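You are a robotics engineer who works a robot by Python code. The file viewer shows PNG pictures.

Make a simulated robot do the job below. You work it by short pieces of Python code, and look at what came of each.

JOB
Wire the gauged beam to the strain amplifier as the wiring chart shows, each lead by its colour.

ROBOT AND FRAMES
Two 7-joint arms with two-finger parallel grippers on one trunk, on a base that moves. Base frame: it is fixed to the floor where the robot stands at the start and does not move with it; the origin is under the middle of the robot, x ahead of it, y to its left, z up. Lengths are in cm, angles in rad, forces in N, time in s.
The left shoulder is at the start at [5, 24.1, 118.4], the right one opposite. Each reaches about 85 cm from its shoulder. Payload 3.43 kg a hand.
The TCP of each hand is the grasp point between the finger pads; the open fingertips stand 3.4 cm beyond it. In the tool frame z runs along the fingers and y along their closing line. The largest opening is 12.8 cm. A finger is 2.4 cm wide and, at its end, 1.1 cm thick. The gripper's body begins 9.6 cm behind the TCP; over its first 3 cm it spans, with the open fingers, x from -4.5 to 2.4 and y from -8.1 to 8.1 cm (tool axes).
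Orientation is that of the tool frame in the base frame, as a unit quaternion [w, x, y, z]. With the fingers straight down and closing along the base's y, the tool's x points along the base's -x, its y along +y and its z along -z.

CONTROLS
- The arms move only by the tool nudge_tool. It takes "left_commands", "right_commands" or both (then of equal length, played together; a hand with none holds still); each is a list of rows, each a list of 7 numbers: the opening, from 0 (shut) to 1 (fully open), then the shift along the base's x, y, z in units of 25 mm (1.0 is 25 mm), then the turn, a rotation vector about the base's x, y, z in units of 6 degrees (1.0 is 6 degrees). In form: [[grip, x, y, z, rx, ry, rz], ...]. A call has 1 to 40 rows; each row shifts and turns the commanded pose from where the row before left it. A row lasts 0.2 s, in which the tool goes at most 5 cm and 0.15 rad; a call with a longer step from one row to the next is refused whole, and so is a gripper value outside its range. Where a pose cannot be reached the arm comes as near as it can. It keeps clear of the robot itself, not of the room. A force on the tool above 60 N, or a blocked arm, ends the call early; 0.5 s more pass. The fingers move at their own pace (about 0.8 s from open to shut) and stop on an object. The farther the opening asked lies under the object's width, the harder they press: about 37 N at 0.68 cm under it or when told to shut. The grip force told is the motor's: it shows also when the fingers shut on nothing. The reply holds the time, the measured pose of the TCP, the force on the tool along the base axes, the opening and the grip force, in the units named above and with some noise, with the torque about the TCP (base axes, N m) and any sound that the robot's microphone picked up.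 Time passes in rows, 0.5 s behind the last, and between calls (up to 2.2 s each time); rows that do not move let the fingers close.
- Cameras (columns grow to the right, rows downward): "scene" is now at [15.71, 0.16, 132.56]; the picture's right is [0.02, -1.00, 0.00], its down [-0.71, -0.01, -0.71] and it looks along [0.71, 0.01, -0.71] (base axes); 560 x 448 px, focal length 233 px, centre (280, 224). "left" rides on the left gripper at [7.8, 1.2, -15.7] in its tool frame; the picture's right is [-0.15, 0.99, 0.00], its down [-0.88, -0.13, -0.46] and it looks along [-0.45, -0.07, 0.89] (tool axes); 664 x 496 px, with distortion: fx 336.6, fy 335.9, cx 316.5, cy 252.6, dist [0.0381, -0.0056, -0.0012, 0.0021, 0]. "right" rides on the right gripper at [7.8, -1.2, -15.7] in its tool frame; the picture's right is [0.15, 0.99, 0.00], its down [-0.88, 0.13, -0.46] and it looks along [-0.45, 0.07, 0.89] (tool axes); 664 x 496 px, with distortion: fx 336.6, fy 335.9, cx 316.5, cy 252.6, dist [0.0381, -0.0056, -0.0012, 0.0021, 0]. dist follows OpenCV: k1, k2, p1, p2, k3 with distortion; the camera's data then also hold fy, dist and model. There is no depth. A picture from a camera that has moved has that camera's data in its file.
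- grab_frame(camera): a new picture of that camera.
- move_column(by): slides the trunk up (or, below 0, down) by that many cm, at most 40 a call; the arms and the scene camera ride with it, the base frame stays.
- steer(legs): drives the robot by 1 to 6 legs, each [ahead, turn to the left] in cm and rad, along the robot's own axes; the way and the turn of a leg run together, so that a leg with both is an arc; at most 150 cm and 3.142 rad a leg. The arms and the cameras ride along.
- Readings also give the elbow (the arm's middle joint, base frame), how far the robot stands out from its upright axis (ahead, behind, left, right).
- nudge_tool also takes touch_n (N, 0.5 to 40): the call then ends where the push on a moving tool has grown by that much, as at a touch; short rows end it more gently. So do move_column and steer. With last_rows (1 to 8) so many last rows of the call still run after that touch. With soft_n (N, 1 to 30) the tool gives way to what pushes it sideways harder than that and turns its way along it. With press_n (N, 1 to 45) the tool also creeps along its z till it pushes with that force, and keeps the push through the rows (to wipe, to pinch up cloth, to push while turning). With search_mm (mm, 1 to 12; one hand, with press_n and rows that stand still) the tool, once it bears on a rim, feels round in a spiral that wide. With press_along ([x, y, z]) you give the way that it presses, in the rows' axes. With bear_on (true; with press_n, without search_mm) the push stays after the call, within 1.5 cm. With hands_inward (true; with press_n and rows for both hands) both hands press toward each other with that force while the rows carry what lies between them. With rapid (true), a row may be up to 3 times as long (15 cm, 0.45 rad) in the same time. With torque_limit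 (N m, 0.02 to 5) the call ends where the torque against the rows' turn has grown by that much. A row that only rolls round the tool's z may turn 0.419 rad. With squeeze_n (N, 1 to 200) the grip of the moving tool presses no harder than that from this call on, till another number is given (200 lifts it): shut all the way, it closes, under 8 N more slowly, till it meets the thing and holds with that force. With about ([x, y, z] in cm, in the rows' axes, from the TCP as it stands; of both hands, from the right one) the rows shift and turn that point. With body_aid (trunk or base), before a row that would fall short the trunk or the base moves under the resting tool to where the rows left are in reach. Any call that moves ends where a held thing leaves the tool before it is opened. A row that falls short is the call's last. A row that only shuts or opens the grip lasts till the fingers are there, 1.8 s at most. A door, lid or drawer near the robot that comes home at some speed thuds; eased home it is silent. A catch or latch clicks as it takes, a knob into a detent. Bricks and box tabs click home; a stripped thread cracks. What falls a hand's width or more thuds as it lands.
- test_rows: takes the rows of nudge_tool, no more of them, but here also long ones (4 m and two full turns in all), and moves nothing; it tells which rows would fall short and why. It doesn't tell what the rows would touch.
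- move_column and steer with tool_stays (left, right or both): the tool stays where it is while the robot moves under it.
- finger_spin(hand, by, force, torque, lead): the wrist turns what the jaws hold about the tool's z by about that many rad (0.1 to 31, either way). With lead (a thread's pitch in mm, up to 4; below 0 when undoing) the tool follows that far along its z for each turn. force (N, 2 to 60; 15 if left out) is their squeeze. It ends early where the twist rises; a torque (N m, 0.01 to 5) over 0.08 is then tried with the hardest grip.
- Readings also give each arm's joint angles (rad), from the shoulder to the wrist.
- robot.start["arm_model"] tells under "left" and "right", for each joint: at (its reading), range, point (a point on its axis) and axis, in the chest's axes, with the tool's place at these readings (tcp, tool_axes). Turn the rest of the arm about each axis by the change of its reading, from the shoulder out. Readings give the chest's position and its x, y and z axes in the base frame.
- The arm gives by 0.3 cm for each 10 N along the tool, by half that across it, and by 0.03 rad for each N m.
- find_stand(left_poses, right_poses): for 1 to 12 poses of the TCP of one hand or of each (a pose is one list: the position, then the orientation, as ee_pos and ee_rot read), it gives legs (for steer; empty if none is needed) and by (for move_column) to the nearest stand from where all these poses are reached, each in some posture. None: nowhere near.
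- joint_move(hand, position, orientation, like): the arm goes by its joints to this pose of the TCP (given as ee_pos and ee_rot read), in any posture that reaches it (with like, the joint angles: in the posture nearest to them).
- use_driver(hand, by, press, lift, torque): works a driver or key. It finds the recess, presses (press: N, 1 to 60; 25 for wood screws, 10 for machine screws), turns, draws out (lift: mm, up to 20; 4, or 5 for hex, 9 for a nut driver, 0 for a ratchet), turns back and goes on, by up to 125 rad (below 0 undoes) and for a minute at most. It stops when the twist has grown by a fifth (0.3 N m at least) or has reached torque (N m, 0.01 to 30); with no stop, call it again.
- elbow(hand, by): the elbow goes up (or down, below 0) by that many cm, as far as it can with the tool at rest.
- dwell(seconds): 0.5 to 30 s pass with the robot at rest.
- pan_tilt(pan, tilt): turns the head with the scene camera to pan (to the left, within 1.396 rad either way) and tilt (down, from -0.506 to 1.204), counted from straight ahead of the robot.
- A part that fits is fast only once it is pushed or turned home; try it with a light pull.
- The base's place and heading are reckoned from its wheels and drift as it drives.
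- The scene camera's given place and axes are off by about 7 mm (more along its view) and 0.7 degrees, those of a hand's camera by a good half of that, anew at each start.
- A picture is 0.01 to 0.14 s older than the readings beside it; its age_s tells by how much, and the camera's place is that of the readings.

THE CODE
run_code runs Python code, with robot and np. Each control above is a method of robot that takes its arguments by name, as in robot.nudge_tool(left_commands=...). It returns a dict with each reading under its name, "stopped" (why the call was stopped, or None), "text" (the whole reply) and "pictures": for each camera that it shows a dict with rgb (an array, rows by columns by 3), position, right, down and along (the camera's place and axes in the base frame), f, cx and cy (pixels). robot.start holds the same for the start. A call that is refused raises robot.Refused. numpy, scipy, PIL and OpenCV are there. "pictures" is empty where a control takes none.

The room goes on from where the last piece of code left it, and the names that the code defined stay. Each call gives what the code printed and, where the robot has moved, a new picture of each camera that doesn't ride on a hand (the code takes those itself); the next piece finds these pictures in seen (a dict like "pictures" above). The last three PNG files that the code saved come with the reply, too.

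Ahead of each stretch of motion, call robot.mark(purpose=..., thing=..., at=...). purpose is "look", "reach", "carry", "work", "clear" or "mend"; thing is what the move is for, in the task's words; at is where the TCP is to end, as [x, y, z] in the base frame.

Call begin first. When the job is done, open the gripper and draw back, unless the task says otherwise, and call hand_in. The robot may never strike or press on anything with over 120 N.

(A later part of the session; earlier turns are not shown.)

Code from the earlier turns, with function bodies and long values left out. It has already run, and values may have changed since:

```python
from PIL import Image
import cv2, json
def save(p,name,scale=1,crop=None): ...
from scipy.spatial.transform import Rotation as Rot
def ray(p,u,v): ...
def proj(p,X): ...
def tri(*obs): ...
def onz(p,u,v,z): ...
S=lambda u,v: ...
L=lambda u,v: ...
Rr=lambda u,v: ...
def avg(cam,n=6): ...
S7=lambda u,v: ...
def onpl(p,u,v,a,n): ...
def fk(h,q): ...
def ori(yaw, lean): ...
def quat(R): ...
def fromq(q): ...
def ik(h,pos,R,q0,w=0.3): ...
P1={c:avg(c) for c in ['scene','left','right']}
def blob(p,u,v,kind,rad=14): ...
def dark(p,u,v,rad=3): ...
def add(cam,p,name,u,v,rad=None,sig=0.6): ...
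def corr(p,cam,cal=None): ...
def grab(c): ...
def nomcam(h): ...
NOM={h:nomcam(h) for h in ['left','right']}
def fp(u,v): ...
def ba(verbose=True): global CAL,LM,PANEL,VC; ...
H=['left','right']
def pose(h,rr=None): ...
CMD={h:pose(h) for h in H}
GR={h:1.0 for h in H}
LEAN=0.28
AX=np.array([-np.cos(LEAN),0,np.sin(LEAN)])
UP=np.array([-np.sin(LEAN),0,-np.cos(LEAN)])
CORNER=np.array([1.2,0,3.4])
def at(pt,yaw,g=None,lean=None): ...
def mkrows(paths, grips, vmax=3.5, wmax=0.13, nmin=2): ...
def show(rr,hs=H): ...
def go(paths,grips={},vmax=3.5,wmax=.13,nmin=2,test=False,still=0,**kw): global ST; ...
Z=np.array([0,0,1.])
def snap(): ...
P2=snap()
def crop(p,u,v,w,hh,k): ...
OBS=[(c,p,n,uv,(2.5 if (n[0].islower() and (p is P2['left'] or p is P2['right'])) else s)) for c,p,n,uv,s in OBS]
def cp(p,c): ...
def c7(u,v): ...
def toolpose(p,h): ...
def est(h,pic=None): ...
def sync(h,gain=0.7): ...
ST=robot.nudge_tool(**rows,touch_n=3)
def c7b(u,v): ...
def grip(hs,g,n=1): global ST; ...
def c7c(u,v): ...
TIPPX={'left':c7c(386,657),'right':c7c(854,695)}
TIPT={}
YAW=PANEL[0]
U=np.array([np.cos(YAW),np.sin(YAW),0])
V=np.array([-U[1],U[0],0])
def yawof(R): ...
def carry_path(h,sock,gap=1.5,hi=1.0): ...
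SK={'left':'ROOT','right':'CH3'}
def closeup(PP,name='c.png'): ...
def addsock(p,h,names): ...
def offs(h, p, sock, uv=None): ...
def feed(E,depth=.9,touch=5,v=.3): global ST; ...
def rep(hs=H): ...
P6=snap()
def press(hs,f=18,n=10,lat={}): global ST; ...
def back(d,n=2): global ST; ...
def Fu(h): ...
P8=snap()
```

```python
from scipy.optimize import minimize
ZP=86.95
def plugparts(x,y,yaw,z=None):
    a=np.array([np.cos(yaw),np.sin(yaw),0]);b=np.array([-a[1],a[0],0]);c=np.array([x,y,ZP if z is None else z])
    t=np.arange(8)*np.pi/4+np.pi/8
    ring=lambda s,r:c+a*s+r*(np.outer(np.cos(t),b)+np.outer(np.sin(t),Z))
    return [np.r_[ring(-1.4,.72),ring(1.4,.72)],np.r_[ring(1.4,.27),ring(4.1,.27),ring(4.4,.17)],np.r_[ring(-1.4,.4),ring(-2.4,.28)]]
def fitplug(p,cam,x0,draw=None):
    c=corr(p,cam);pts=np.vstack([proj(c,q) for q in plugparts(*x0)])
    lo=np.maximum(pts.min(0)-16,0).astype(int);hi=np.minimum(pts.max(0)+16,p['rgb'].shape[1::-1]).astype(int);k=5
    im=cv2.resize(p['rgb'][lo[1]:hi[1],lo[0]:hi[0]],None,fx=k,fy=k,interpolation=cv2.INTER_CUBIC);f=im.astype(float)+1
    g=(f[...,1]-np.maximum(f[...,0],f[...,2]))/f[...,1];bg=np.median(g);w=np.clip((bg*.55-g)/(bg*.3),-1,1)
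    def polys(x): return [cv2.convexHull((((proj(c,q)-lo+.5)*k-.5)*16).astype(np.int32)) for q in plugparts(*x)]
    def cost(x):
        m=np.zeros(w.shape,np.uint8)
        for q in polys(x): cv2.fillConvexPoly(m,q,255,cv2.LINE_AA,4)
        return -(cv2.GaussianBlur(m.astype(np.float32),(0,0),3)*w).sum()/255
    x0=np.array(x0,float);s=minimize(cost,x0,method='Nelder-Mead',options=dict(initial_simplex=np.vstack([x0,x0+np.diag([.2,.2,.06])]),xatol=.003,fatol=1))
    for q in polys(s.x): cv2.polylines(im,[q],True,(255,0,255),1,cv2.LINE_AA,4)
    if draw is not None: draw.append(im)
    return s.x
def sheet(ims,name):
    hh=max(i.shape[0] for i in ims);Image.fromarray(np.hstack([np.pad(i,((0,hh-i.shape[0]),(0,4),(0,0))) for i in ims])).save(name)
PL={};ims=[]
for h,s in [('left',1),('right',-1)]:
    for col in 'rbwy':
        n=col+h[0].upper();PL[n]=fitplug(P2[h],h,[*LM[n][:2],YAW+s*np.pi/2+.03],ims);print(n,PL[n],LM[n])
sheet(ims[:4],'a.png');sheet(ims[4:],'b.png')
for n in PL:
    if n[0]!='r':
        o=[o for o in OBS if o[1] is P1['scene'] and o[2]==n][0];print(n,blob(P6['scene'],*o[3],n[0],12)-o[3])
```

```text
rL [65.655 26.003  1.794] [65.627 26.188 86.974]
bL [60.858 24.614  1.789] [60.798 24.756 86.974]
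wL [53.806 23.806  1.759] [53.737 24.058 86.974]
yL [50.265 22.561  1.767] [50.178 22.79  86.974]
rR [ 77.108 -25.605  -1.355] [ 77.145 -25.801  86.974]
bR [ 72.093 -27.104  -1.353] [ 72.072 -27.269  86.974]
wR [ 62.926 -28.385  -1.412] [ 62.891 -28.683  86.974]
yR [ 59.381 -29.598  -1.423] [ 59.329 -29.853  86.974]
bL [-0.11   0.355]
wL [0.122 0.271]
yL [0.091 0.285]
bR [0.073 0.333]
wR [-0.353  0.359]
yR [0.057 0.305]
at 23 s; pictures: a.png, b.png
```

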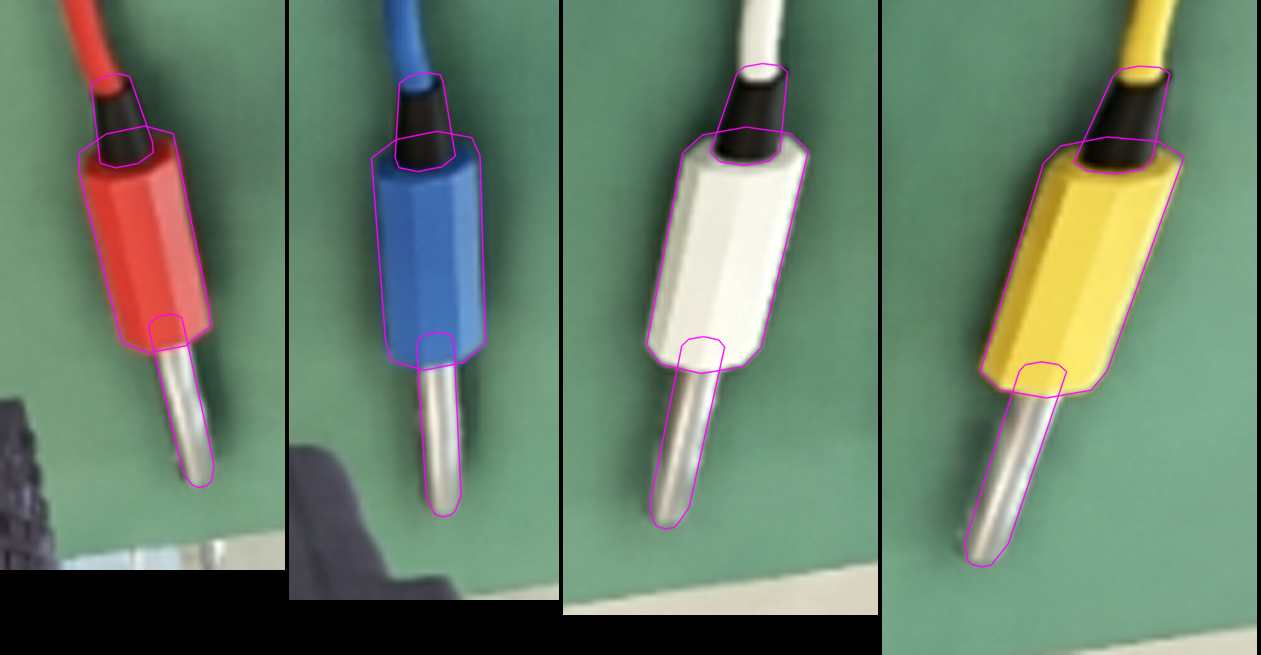

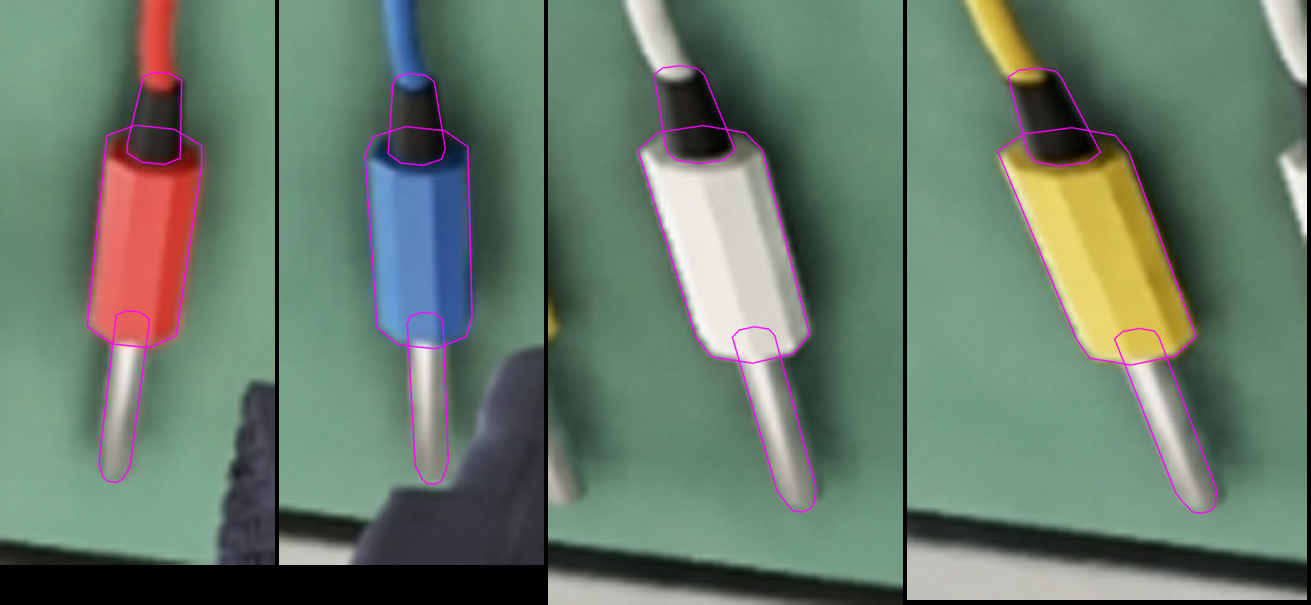

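```python
G=CORNER+0.75*UP+1.37*AX
OPEN=.22
def release(thing):
    global ST
    robot.mark(purpose="clear",thing=thing,at=list(pose('left')[0]+3*Z-U))
    ST=robot.nudge_tool(**{h+'_commands':[[OPEN,0,0,0,0,0,0]] for h in H});rep()
    for h in H: GR[h]=OPEN;CMD[h]=(est(h)[0],Rot.from_rotvec(.5*(pose(h)[1]*ori(YAW,LEAN).inv()).as_rotvec())*ori(YAW,LEAN))
def reach_path(h,n,hov=2.5):
    p0,R0=CMD[h];g0=p0+R0.apply(G);y0=yawof(R0);ge=np.r_[PL[n][:2],ZP+hov];y1=PL[n][2]
    a=g0-U*.8+Z*2.8
    b=g0+.75*(ge-g0);b[2]=g0[2]+2.8
    return [at(a,y0),at(b,y0+.75*(y1-y0)),at(ge,y1)]
def reach(col,thing):
    global PH
    paths={h:reach_path(h,col+h[0].upper()) for h in H}
    t=robot.test_rows(**mkrows(paths,{},3))['text'];print(t)
    assert t.startswith('every')
    robot.mark(purpose="reach",thing=thing,at=list(paths['left'][-1][0]-2.5*Z))
    go(paths,vmax=3)
    PH=snap();ims=[]
    for h in H:
        n=col+h[0].upper();x=fitplug(PH[h],h,PL[n],ims);print(n,x,x-PL[n]);PL[n+'2']=x
    sheet(ims,'a.png');Image.fromarray(np.hstack([PH['left']['rgb'],PH['right']['rgb']])).save('b.png');save(PH['scene'],'s.png',4,(130,170,450,350))
release('red lead')
assert all(ST[h+'_gripper_width']>2.5 for h in H)
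reach('b','blue lead')
```

```text
t 24.4 stopped None {'left_mean force': [0.6, 0.08, -0.25], 'right_mean force': [0.56, -0.2, -0.35]}
  left tip-socket [2.947 0.019 0.011] F [ 0.338 -0.972  0.2  ] rot [ 0.003 -0.006 -0.002] w 2.77
  right tip-socket [ 2.946 -0.147  0.064] F [-0.15  -0.278  1.   ] rot [ 0.003 -0.004 -0.004] w 2.76
every row is in reach
t 28.7 stopped None
  left [60.81 23.42 92.15] err [-0.298 -0.065 -0.149] [0.003 0.    0.005] F [0.1, -0.4, 0.3] w 2.77 0.2
  right [ 71.69 -25.93  92.17] err [-0.152  0.045 -0.129] [ 0.    -0.     0.004] F [0.2, -0.2, 0.7] w 2.76 0.0
bL [60.932 24.569  1.79 ] [ 0.074 -0.045  0.002]
bR [ 72.018 -26.961  -1.354] [-0.074  0.143 -0.001]
at 29 s; pictures: scene, a.png, b.png, s.png
```

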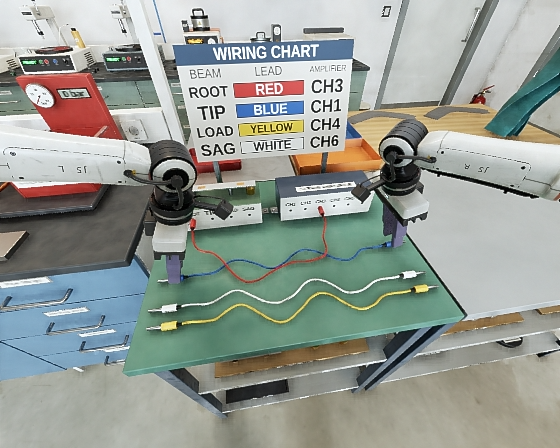

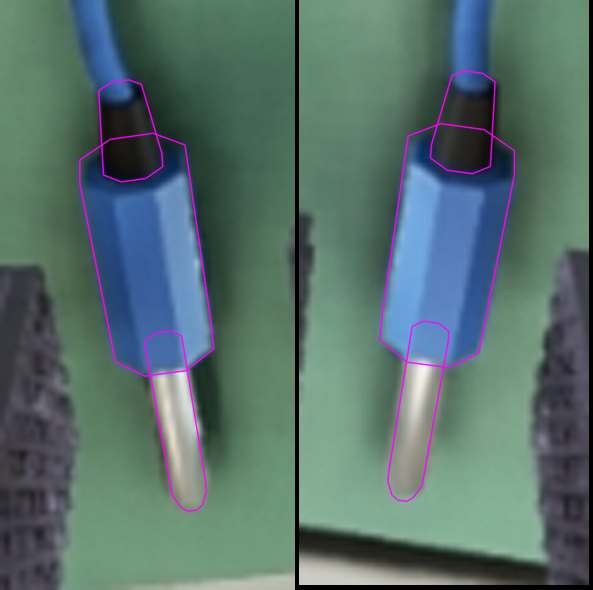

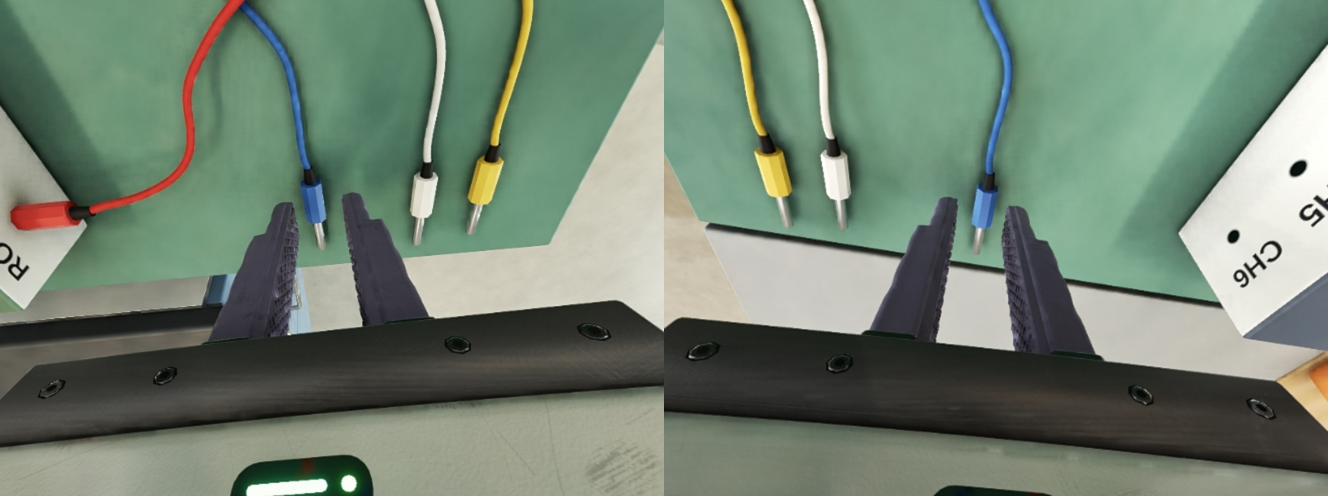

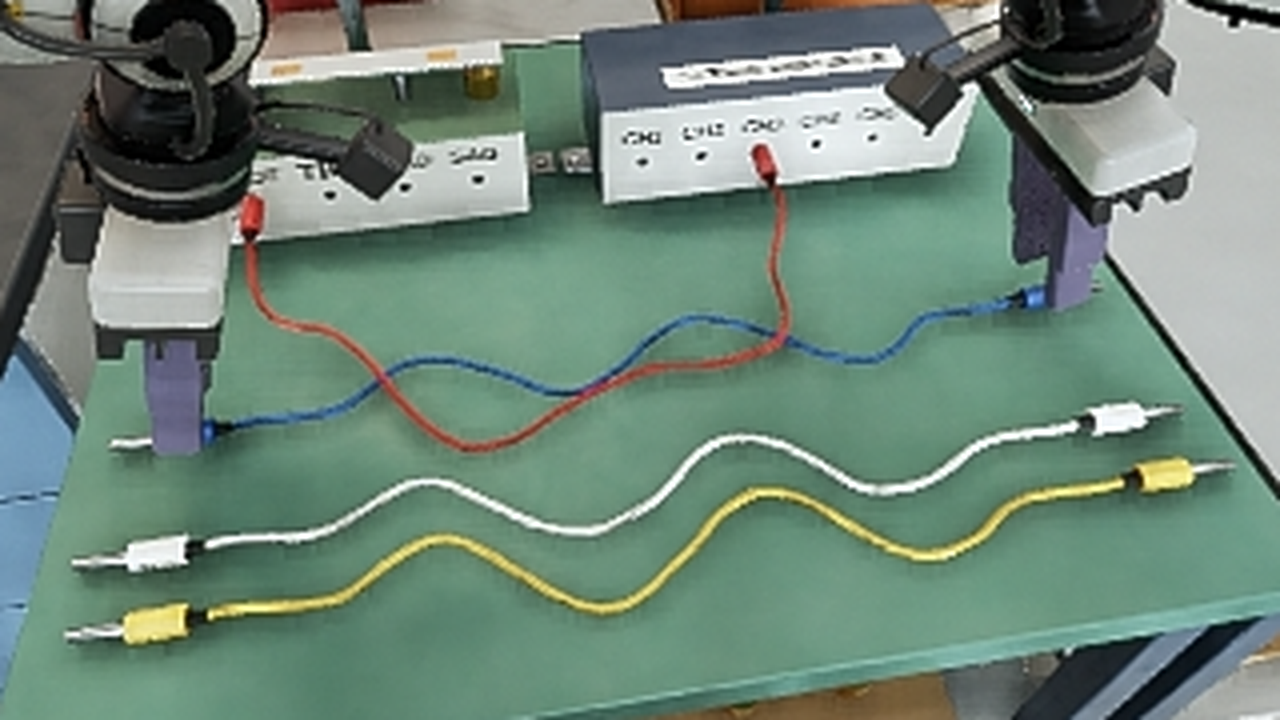

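```python
def descend(col):
    global PG,PD
    paths={}
    for h in H:
        p,R=est(h,PH[h]);pc,Rc=toolpose(PH[h],h);x=PL[col+h[0].upper()+'2']
        # plug relative to the camera, with the fused height
        c=corr(PH[h],h);X=np.r_[x[:2],ZP];d=X-c['position'];X=c['position']+(p-pc)+d*(d[2]-(p-pc)[2])/d[2]
        CMD[h]=(p,R);paths[h]=[at(X,x[2])]
    go(paths,vmax=.5,touch_n=4)
    assert not ST['stopped']
    PD=snap()
    grip(H,0)
    PG=snap();closeup(PG)
    for h in H:
        p,R=est(h);HG[h]=86.92-(.5*(p+CMD[h][0])+R.apply(CORNER))[2];print(h,'hgt',HG[h])
HG={}
descend('b')
```

```text
t 30.5 stopped None
  left [61.19 23.44 89.91] err [0.007 0.048 0.111] [-0.007 -0.002  0.001] F [-0.1, 0.0, -0.3] w 2.77 0.1
  right [ 71.8  -25.97  89.83] err [-0.013 -0.126  0.031] [ 0.    -0.001 -0.002] F [-0.7, -0.8, 0.7] w 2.76 0.0
t 31.3 stopped None
  left [61.18 23.43 89.91] err [-0.003  0.038  0.111] [-0.008  0.001 -0.   ] F [0.7, 0.1, 0.9] w 1.16 37.3
  right [ 71.8  -25.97  89.84] err [-0.013 -0.126  0.041] [ 0.    -0.001 -0.002] F [0.9, 0.4, 0.0] w 1.17 36.7
left hgt 0.6688498126823532
right hgt 0.6929392469285887
at 31 s; pictures: scene, c.png
```

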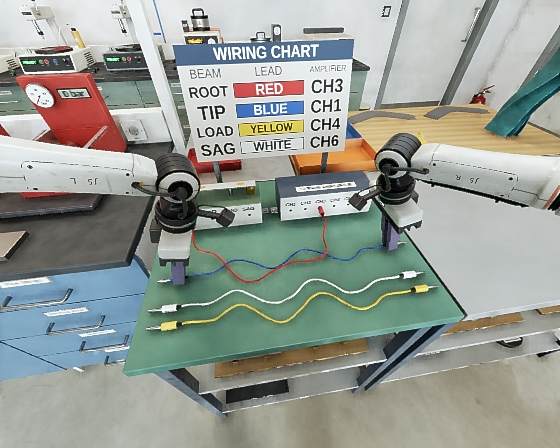

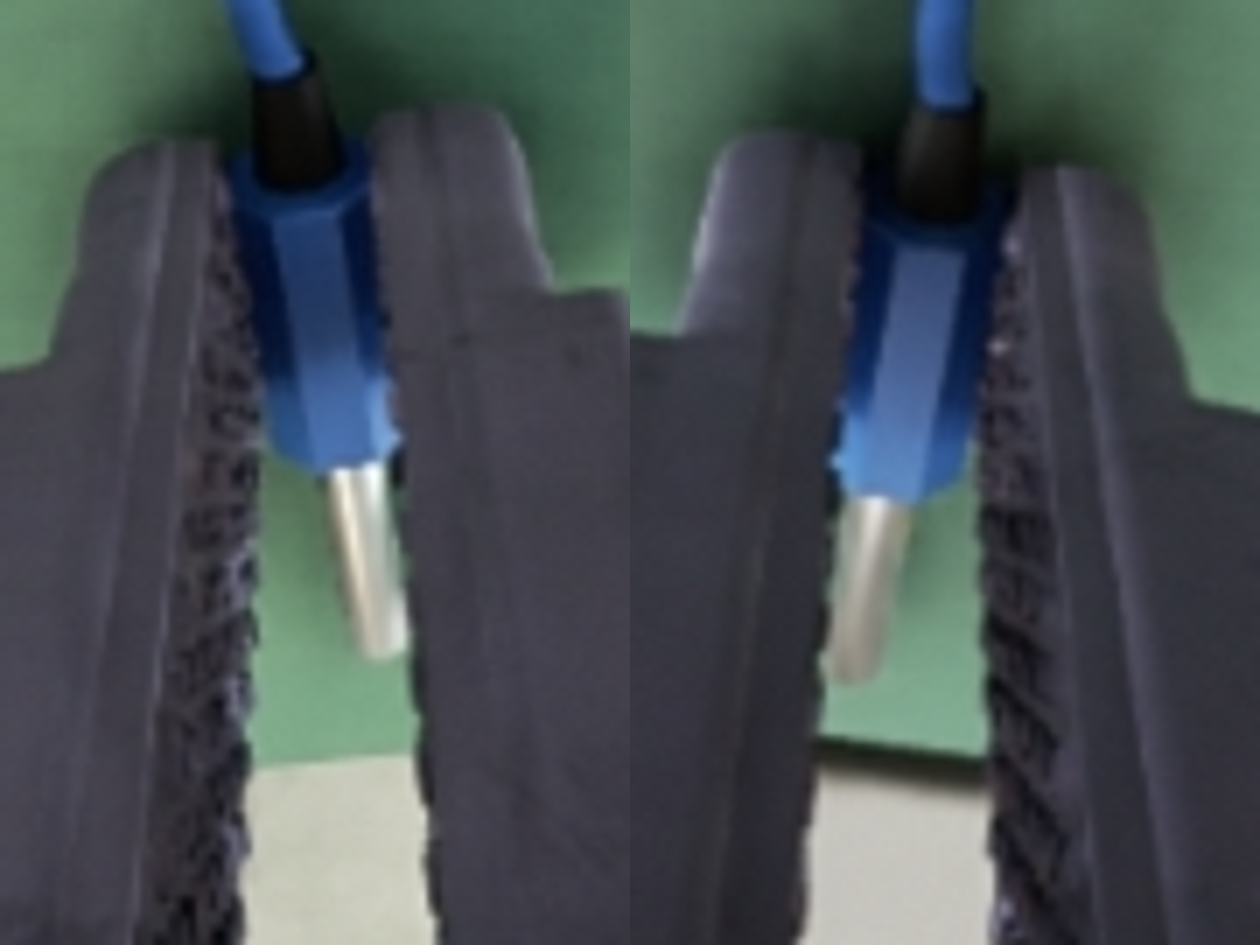

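```python
def settips(l,r_):
    for h,uv in [('left',l),('right',r_)]:
        TIPPX[h]=c7c(*uv);TIPT[h]=onpl(corr(NOM[h],h),*TIPPX[h],CORNER+HG[h]*UP,UP);print(h,TIPT[h],(TIPT[h]-CORNER)@AX)
BIAS={'left':np.zeros(3),'right':-.08*V}
def carry_path(h,sock,gap=1.3,hi=3.0):
    p0,R0=CMD[h];g0=p0+R0.apply(G);y0=yawof(R0)
    pe,Re=at(LM[sock]+BIAS[h]-gap*U,YAW,TIPT[h]);ge=pe+Re.apply(G)
    a=g0+.04*(ge-g0);a[2]=g0[2]+3.5
    b=g0+.35*(ge-g0);b[2]=ge[2]+hi
    c=g0+.92*(ge-g0)-.8*U;c[2]=ge[2]+hi*.7
    return [at(a,y0+.05*(YAW-y0)),at(b,y0+.42*(YAW-y0)),at(c,y0+.95*(YAW-y0)),(pe,Re)]
def views(PP):
    closeup(PP);Image.fromarray(np.hstack([PP['left']['rgb'],PP['right']['rgb']])).save('b.png');save(PP['scene'],'s.png',4,(130,170,450,350))
def carry(l,r_,thing,hi=3.0):
    global PC
    SK.update(left=l,right=r_)
    for h in H: sync(h,.5)
    paths={h:carry_path(h,SK[h],hi=hi) for h in H}
    t=robot.test_rows(**mkrows(paths,{},2.5))['text'];print(t)
    assert t.startswith('every')
    robot.mark(purpose="carry",thing=thing,at=list(paths['left'][-1][0]))
    go(paths,vmax=2.5);rep()
    PC=snap();views(PC)
settips((383,651),(852,676))
carry('TIP','CH1','blue lead')
```

```text
left [-4.524  0.03   4.35 ] 5.763986859664781
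right [-4.462 -0.059  4.307] 5.6922893163262325
every row is in reach
t 35.4 stopped None
  left [70.83 18.53 93.  ] err [ 0.017 -0.068  0.12 ] [ 0.002  0.    -0.   ] F [0.4, -0.3, -0.9] w 1.16 36.7
  right [74.43 -2.53 92.71] err [-0.104 -0.029 -0.167] [ 0.001 -0.006 -0.001] F [-0.4, 0.4, -0.5] w 1.17 37.1
t 35.4 stopped None {}
  left tip-socket [-1.277 -0.018  0.141] F [ 0.343 -0.364 -0.9  ] rot [ 0.002  0.    -0.   ] w 1.16
  right tip-socket [-1.356 -0.012 -0.011] F [-0.325  0.463 -0.5  ] rot [ 0.001 -0.006 -0.001] w 1.17
at 35 s; pictures: scene, c.png, b.png, s.png
```

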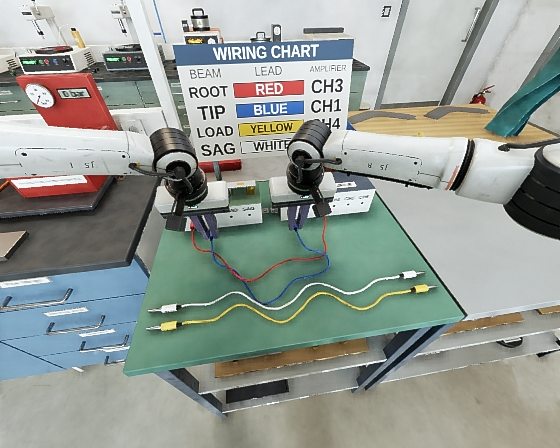

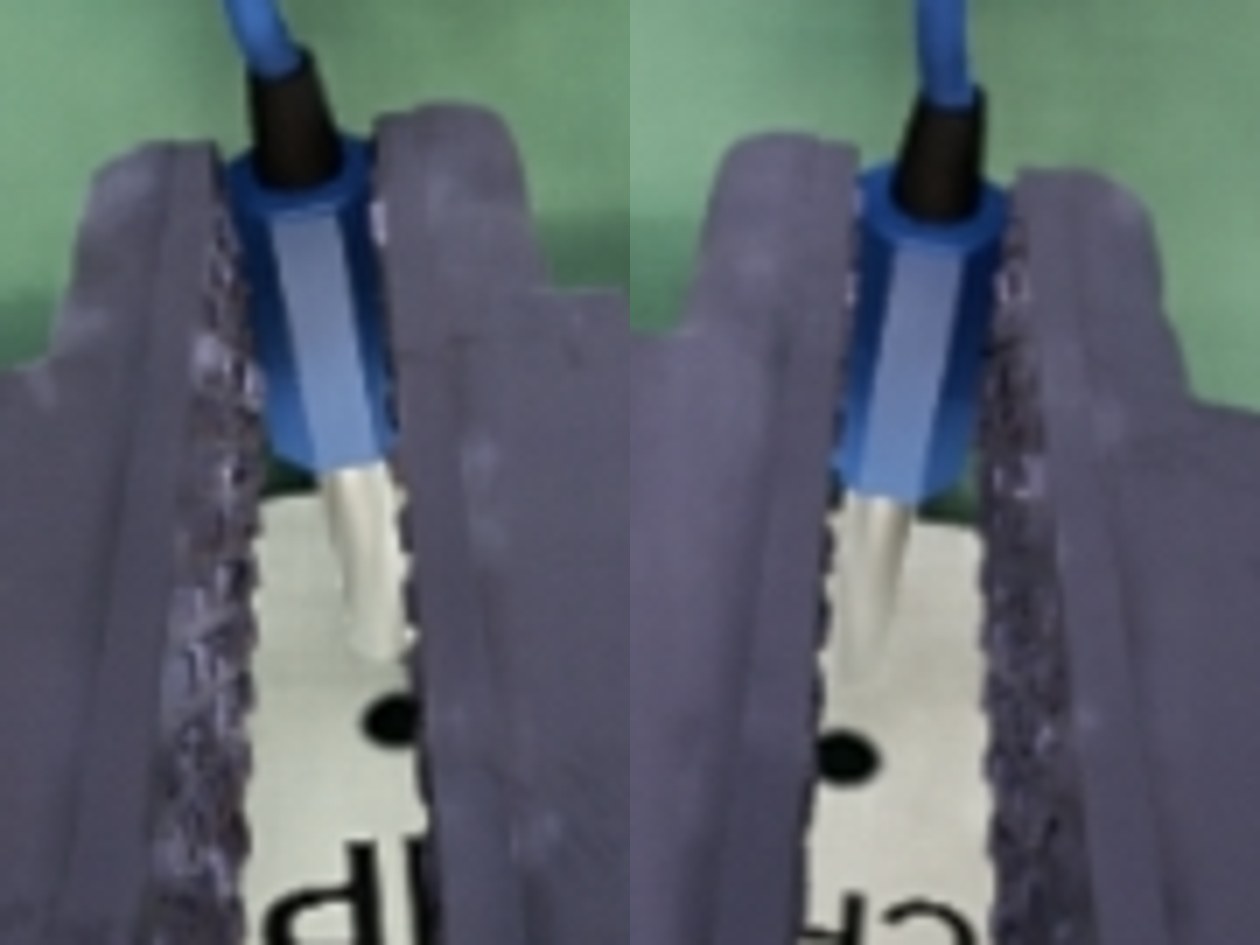

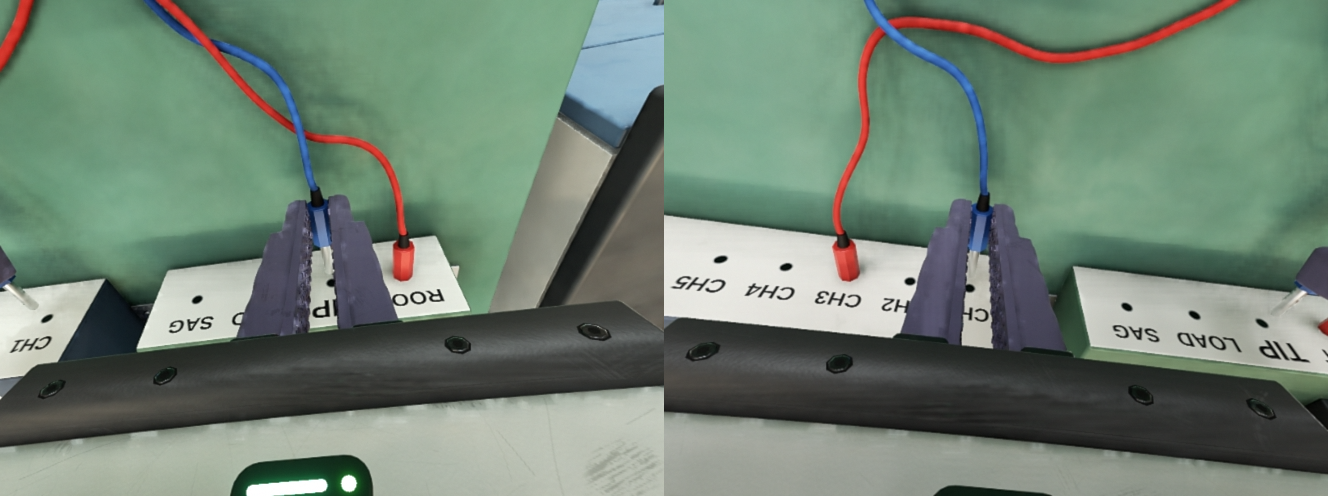

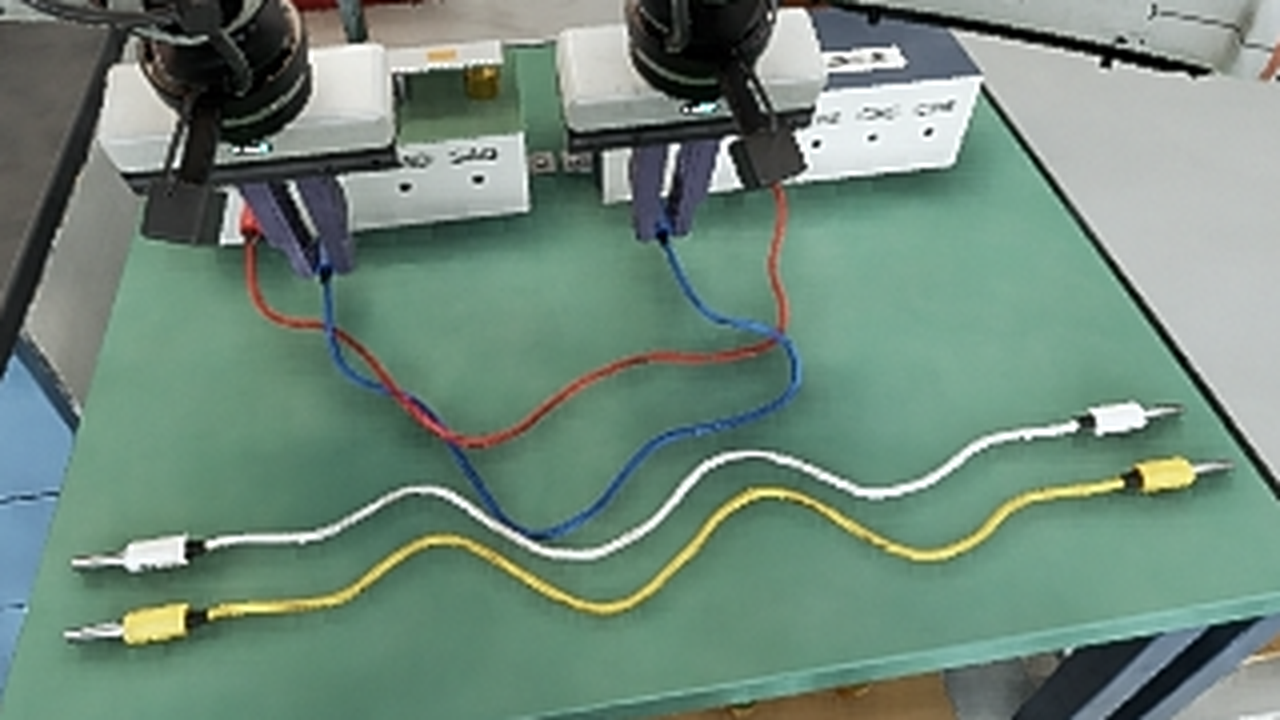

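```python
def measure(luv,ruv,ls,rs):
    addsock(PC['left'],'left',ls);addsock(PC['right'],'right',rs)
    uvs={'left':c7c(*luv),'right':c7c(*ruv)}
    for h in H: OBS.append((h,PC[h],SK[h],uvs[h],.5))
    ba(0);E={}
    for h in H:
        p,R=est(h);e=LM[SK[h]]-p-R.apply(TIPT[h]);E[h]=offs(h,PC[h],SK[h],uvs[h])
        print(h,E[h],np.array([e@U,e@V,e[2]]))
    return E
E=measure((396,720),(846,757),['SAG','CH1'],['CH5','CH4','SAG','LOAD','TIP'])
```

```text
moved right SAG [462.458 306.567] (np.float64(460.3746373316951), np.float64(306.364994716117))
moved right LOAD [530.114 314.686] (np.float64(527.7470592337897), np.float64(314.46715447505096))
moved right TIP [597.552 322.813] (np.float64(595.0559656691933), np.float64(322.586951689904))
{'scene': array([-0.325, -0.275, -0.383,  0.002, -0.005, -0.001]), 'left': array([-0.172,  0.436,  0.283, -0.002, -0.   , -0.002]), 'right': array([ 0.172,  0.125,  0.508, -0.005, -0.008,  0.007])}
tip [0.003 0.127] zplug 86.97446515196954 0.11751550208389308 panel [  0.173  79.79   11.157   4.978  79.762 -15.243   4.188  89.965  89.977] [0.002 0.048 0.134 0.012 0.055 0.12  0.011 0.09  0.091]
left [ 1.254  0.006 -0.196] [ 1.261  0.032 -0.126]
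right [ 1.288  0.071 -0.062] [1.348 0.038 0.017]
at 35 s; pictures: none, as the robot has not moved
```

```python
def depth(h):
    p,R=est(h);return (p+R.apply(TIPT[h])-LM[SK[h]])@U
def insert(E,thing):
    global PI
    robot.mark(purpose="work",thing=thing,at=list(at(LM[SK['left']]+2.95*U,YAW,TIPT['left'])[0]))
    feed(E,depth=1.1,touch=6,v=.35)
    if not ST['stopped'] and min(depth(h) for h in H)>.6:
        lat={}
        for h in H:
            F=np.array(ST[h+'_contact_force']);lat[h]=np.clip((F-U*(F@U))*.018,-.08,.08)
        press(H,f=22,n=14,lat=lat)
    PI=snap();views(PI)
insert({'left':[1.26,.01,-.16],'right':[1.31,.04,-.04]},'blue lead into TIP and CH1')
```

```text
t 37.2 stopped stopped in row 7 (left hand): the force on the tool changed by as much as was asked; the commanded pose now lies on the row's line, as far along as the tool got {}
  left tip-socket [-0.005 -0.069 -0.105] F [-2.352 -0.098  0.1  ] rot [ 0.002  0.    -0.   ] w 1.16
  right tip-socket [ 0.383 -0.049  0.084] F [ 0.099 -0.017  1.1  ] rot [ 0.003 -0.01  -0.   ] w 1.17
at 37 s; pictures: scene, c.png, b.png, s.png
```

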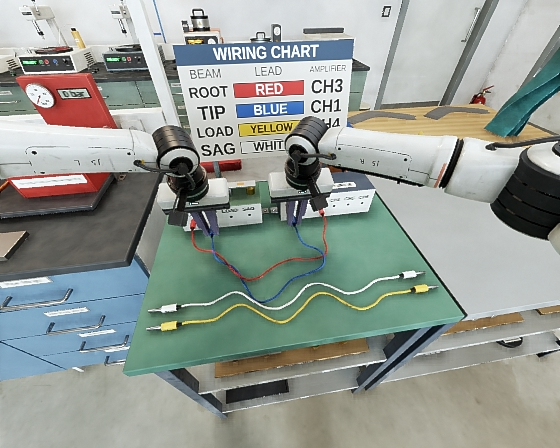

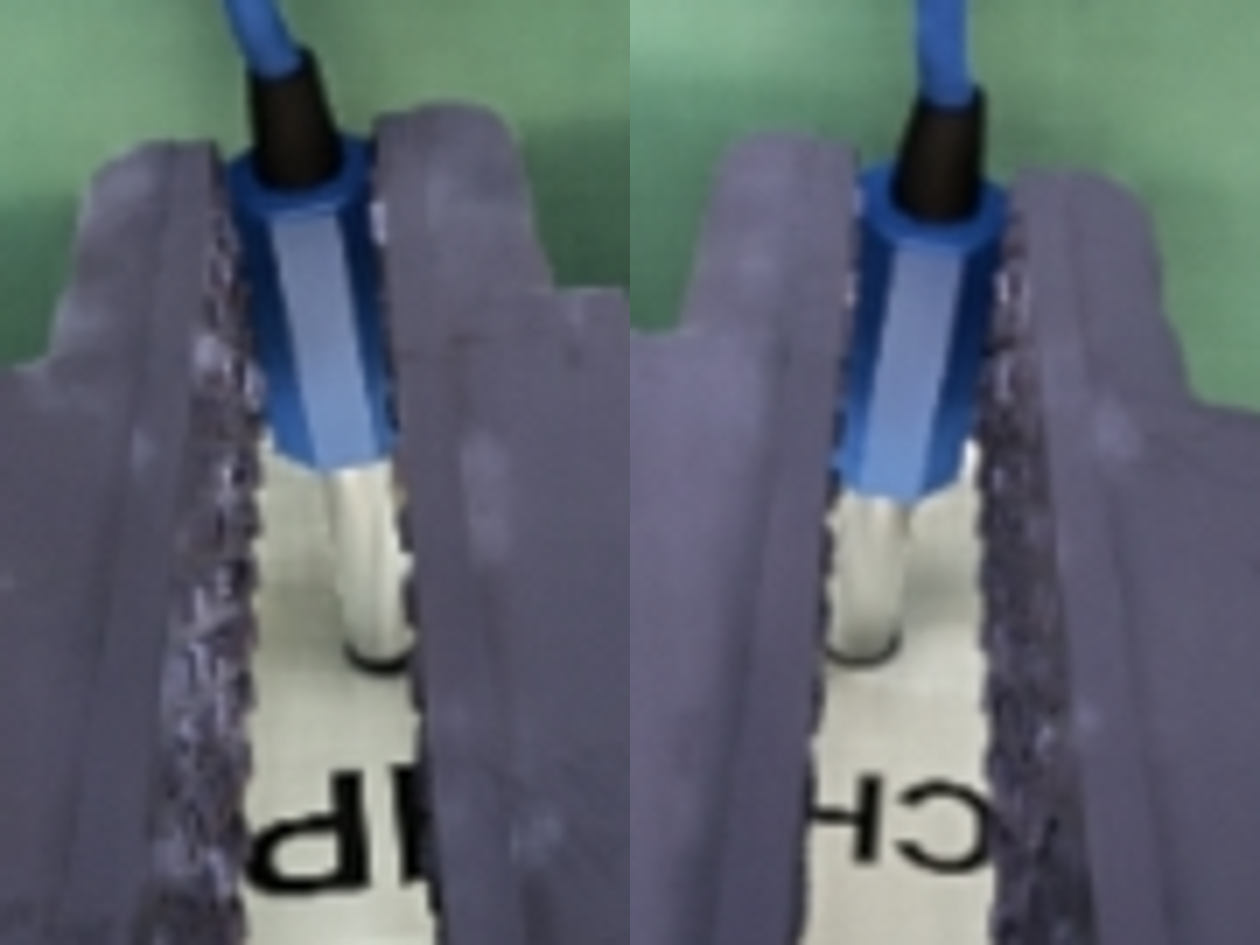

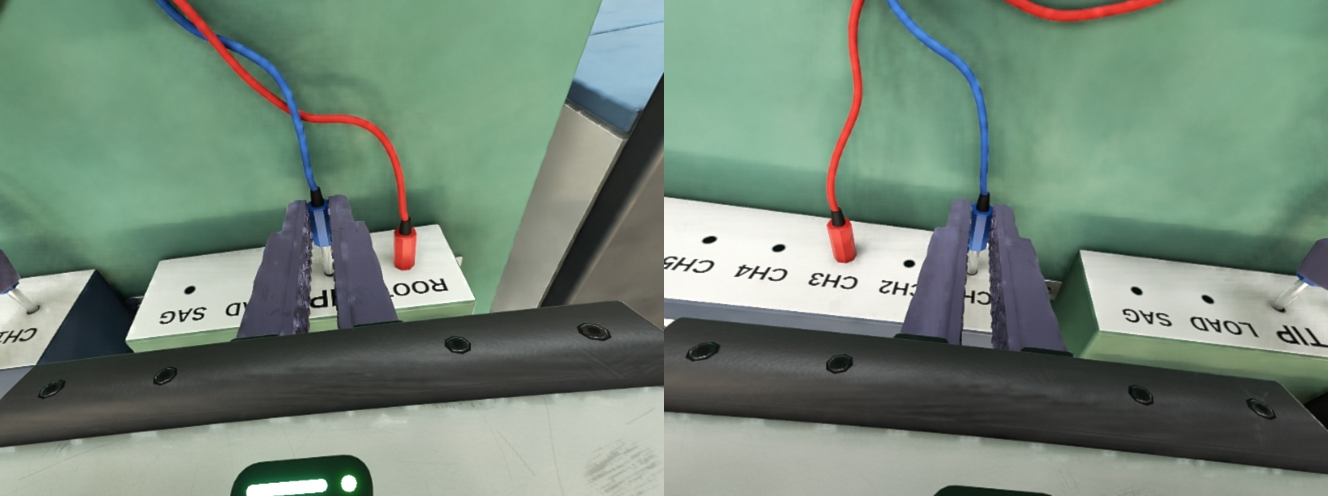

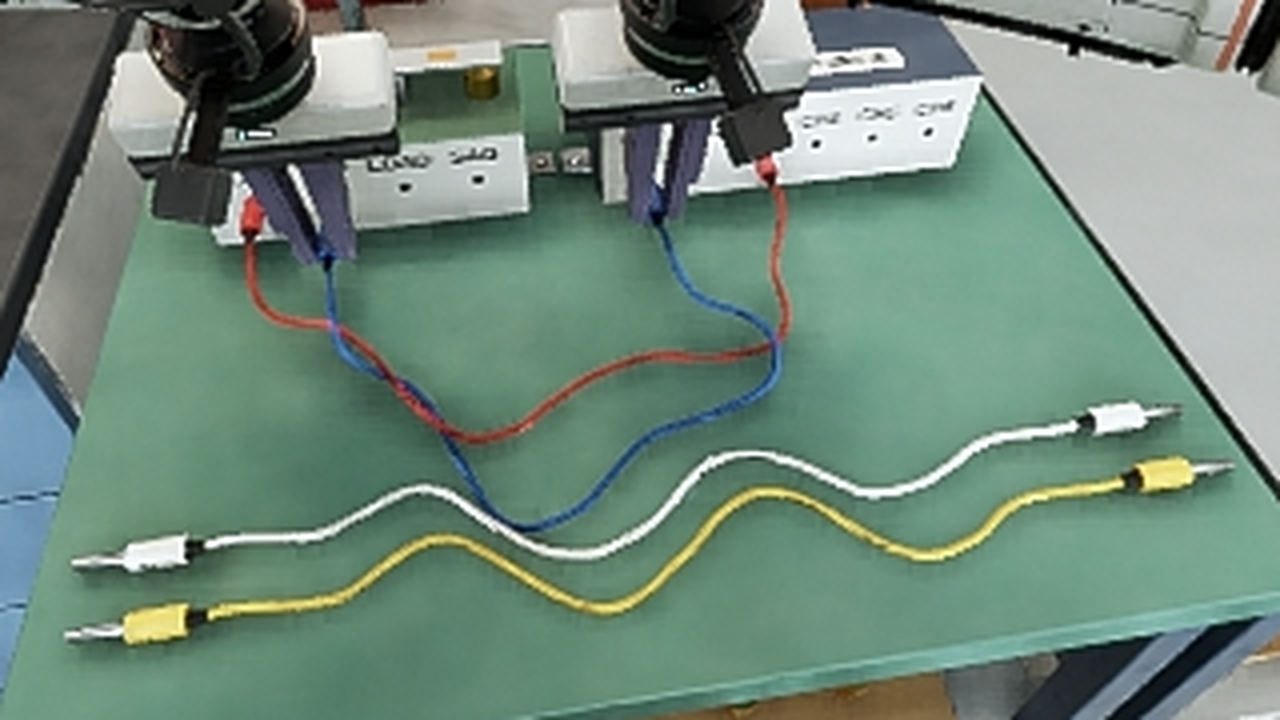

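```python
Image.fromarray(np.hstack([crop(PI['left'],310,250,40,40,15),crop(PI['right'],600,280,40,40,15)])).save('c.png')
addsock(PI['left'],'left',['SAG']);OBS.append(('left',PI['left'],'TIP',c7c(383,645),.6))
addsock(PI['right'],'right',['CH5','CH4','SAG','LOAD']);ba(0)
print(offs('left',PI['left'],'TIP',c7c(383,645)), (proj(cp(PI['right'],'right'),LM['TIP'])+.5-[600,280])*15+[600,0])
```

```text
moved right LOAD [543.361 298.987] (np.float64(541.2415653709584), np.float64(298.5481031298783))
{'scene': array([-0.339, -0.277, -0.377,  0.002, -0.005, -0.001]), 'left': array([-0.166,  0.438,  0.282, -0.002, -0.   , -0.002]), 'right': array([ 0.172,  0.119,  0.503, -0.005, -0.008,  0.007])}
tip [0.006 0.129] zplug 86.98675686618083 0.11586340861586852 panel [  0.173  79.767  11.116   4.973  79.741 -15.264   4.187  89.982  89.992] [0.002 0.045 0.131 0.012 0.054 0.118 0.011 0.086 0.088]
[-0.096  0.016  0.007] [821.732 419.728]
at 37 s; pictures: c.png
```

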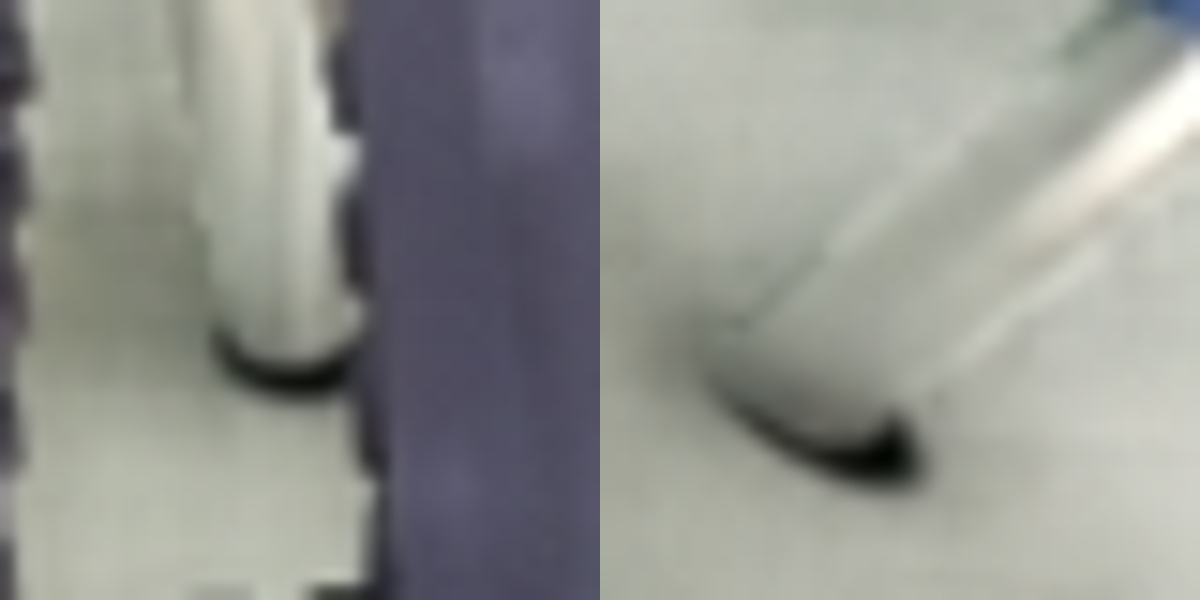

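```python
rl=[[0,*((-.08*U+.1*Z+.02*V)/2.5),0,0,0],[0]*7]+[[0,*(U*.28/2.5),0,0,0]]*4
rr_=[[0,*((.1*U)/2.5),0,0,0]]*6
ST=robot.nudge_tool(left_commands=rl,right_commands=rr_,touch_n=6);rep()
def home():
    global PI
    if not ST['stopped'] and min(depth(h) for h in H)>.6:
        lat={}
        for h in H:
            F=np.array(ST[h+'_contact_force']);lat[h]=np.clip((F-U*(F@U))*.018,-.08,.08)
        press(H,f=22,n=14,lat=lat)
    PI=snap();views(PI)
home()
```

```text
t 38.8 stopped None {}
  left tip-socket [1.023 0.022 0.027] F [-3.735 -0.466  0.8  ] rot [ 0.002  0.    -0.   ] w 1.16
  right tip-socket [ 0.968 -0.079  0.075] F [-1.461  0.356  2.5  ] rot [ 0.002 -0.004 -0.   ] w 1.17
t 41.8 stopped None {'left_mean force': [-13.38, -0.91, 2.84], 'right_mean force': [-11.5, -3.14, 2.45], 'heard': 'snap, snap'}
  left tip-socket [2.917 0.027 0.092] F [-22.197   1.939   4.4  ] rot [0.004 0.023 0.   ] w 1.16
  right tip-socket [ 2.934 -0.111 -0.077] F [-22.344  -2.4     2.7  ] rot [-0.008  0.024 -0.003] w 1.17
at 42 s; pictures: scene, c.png, b.png, s.png
```

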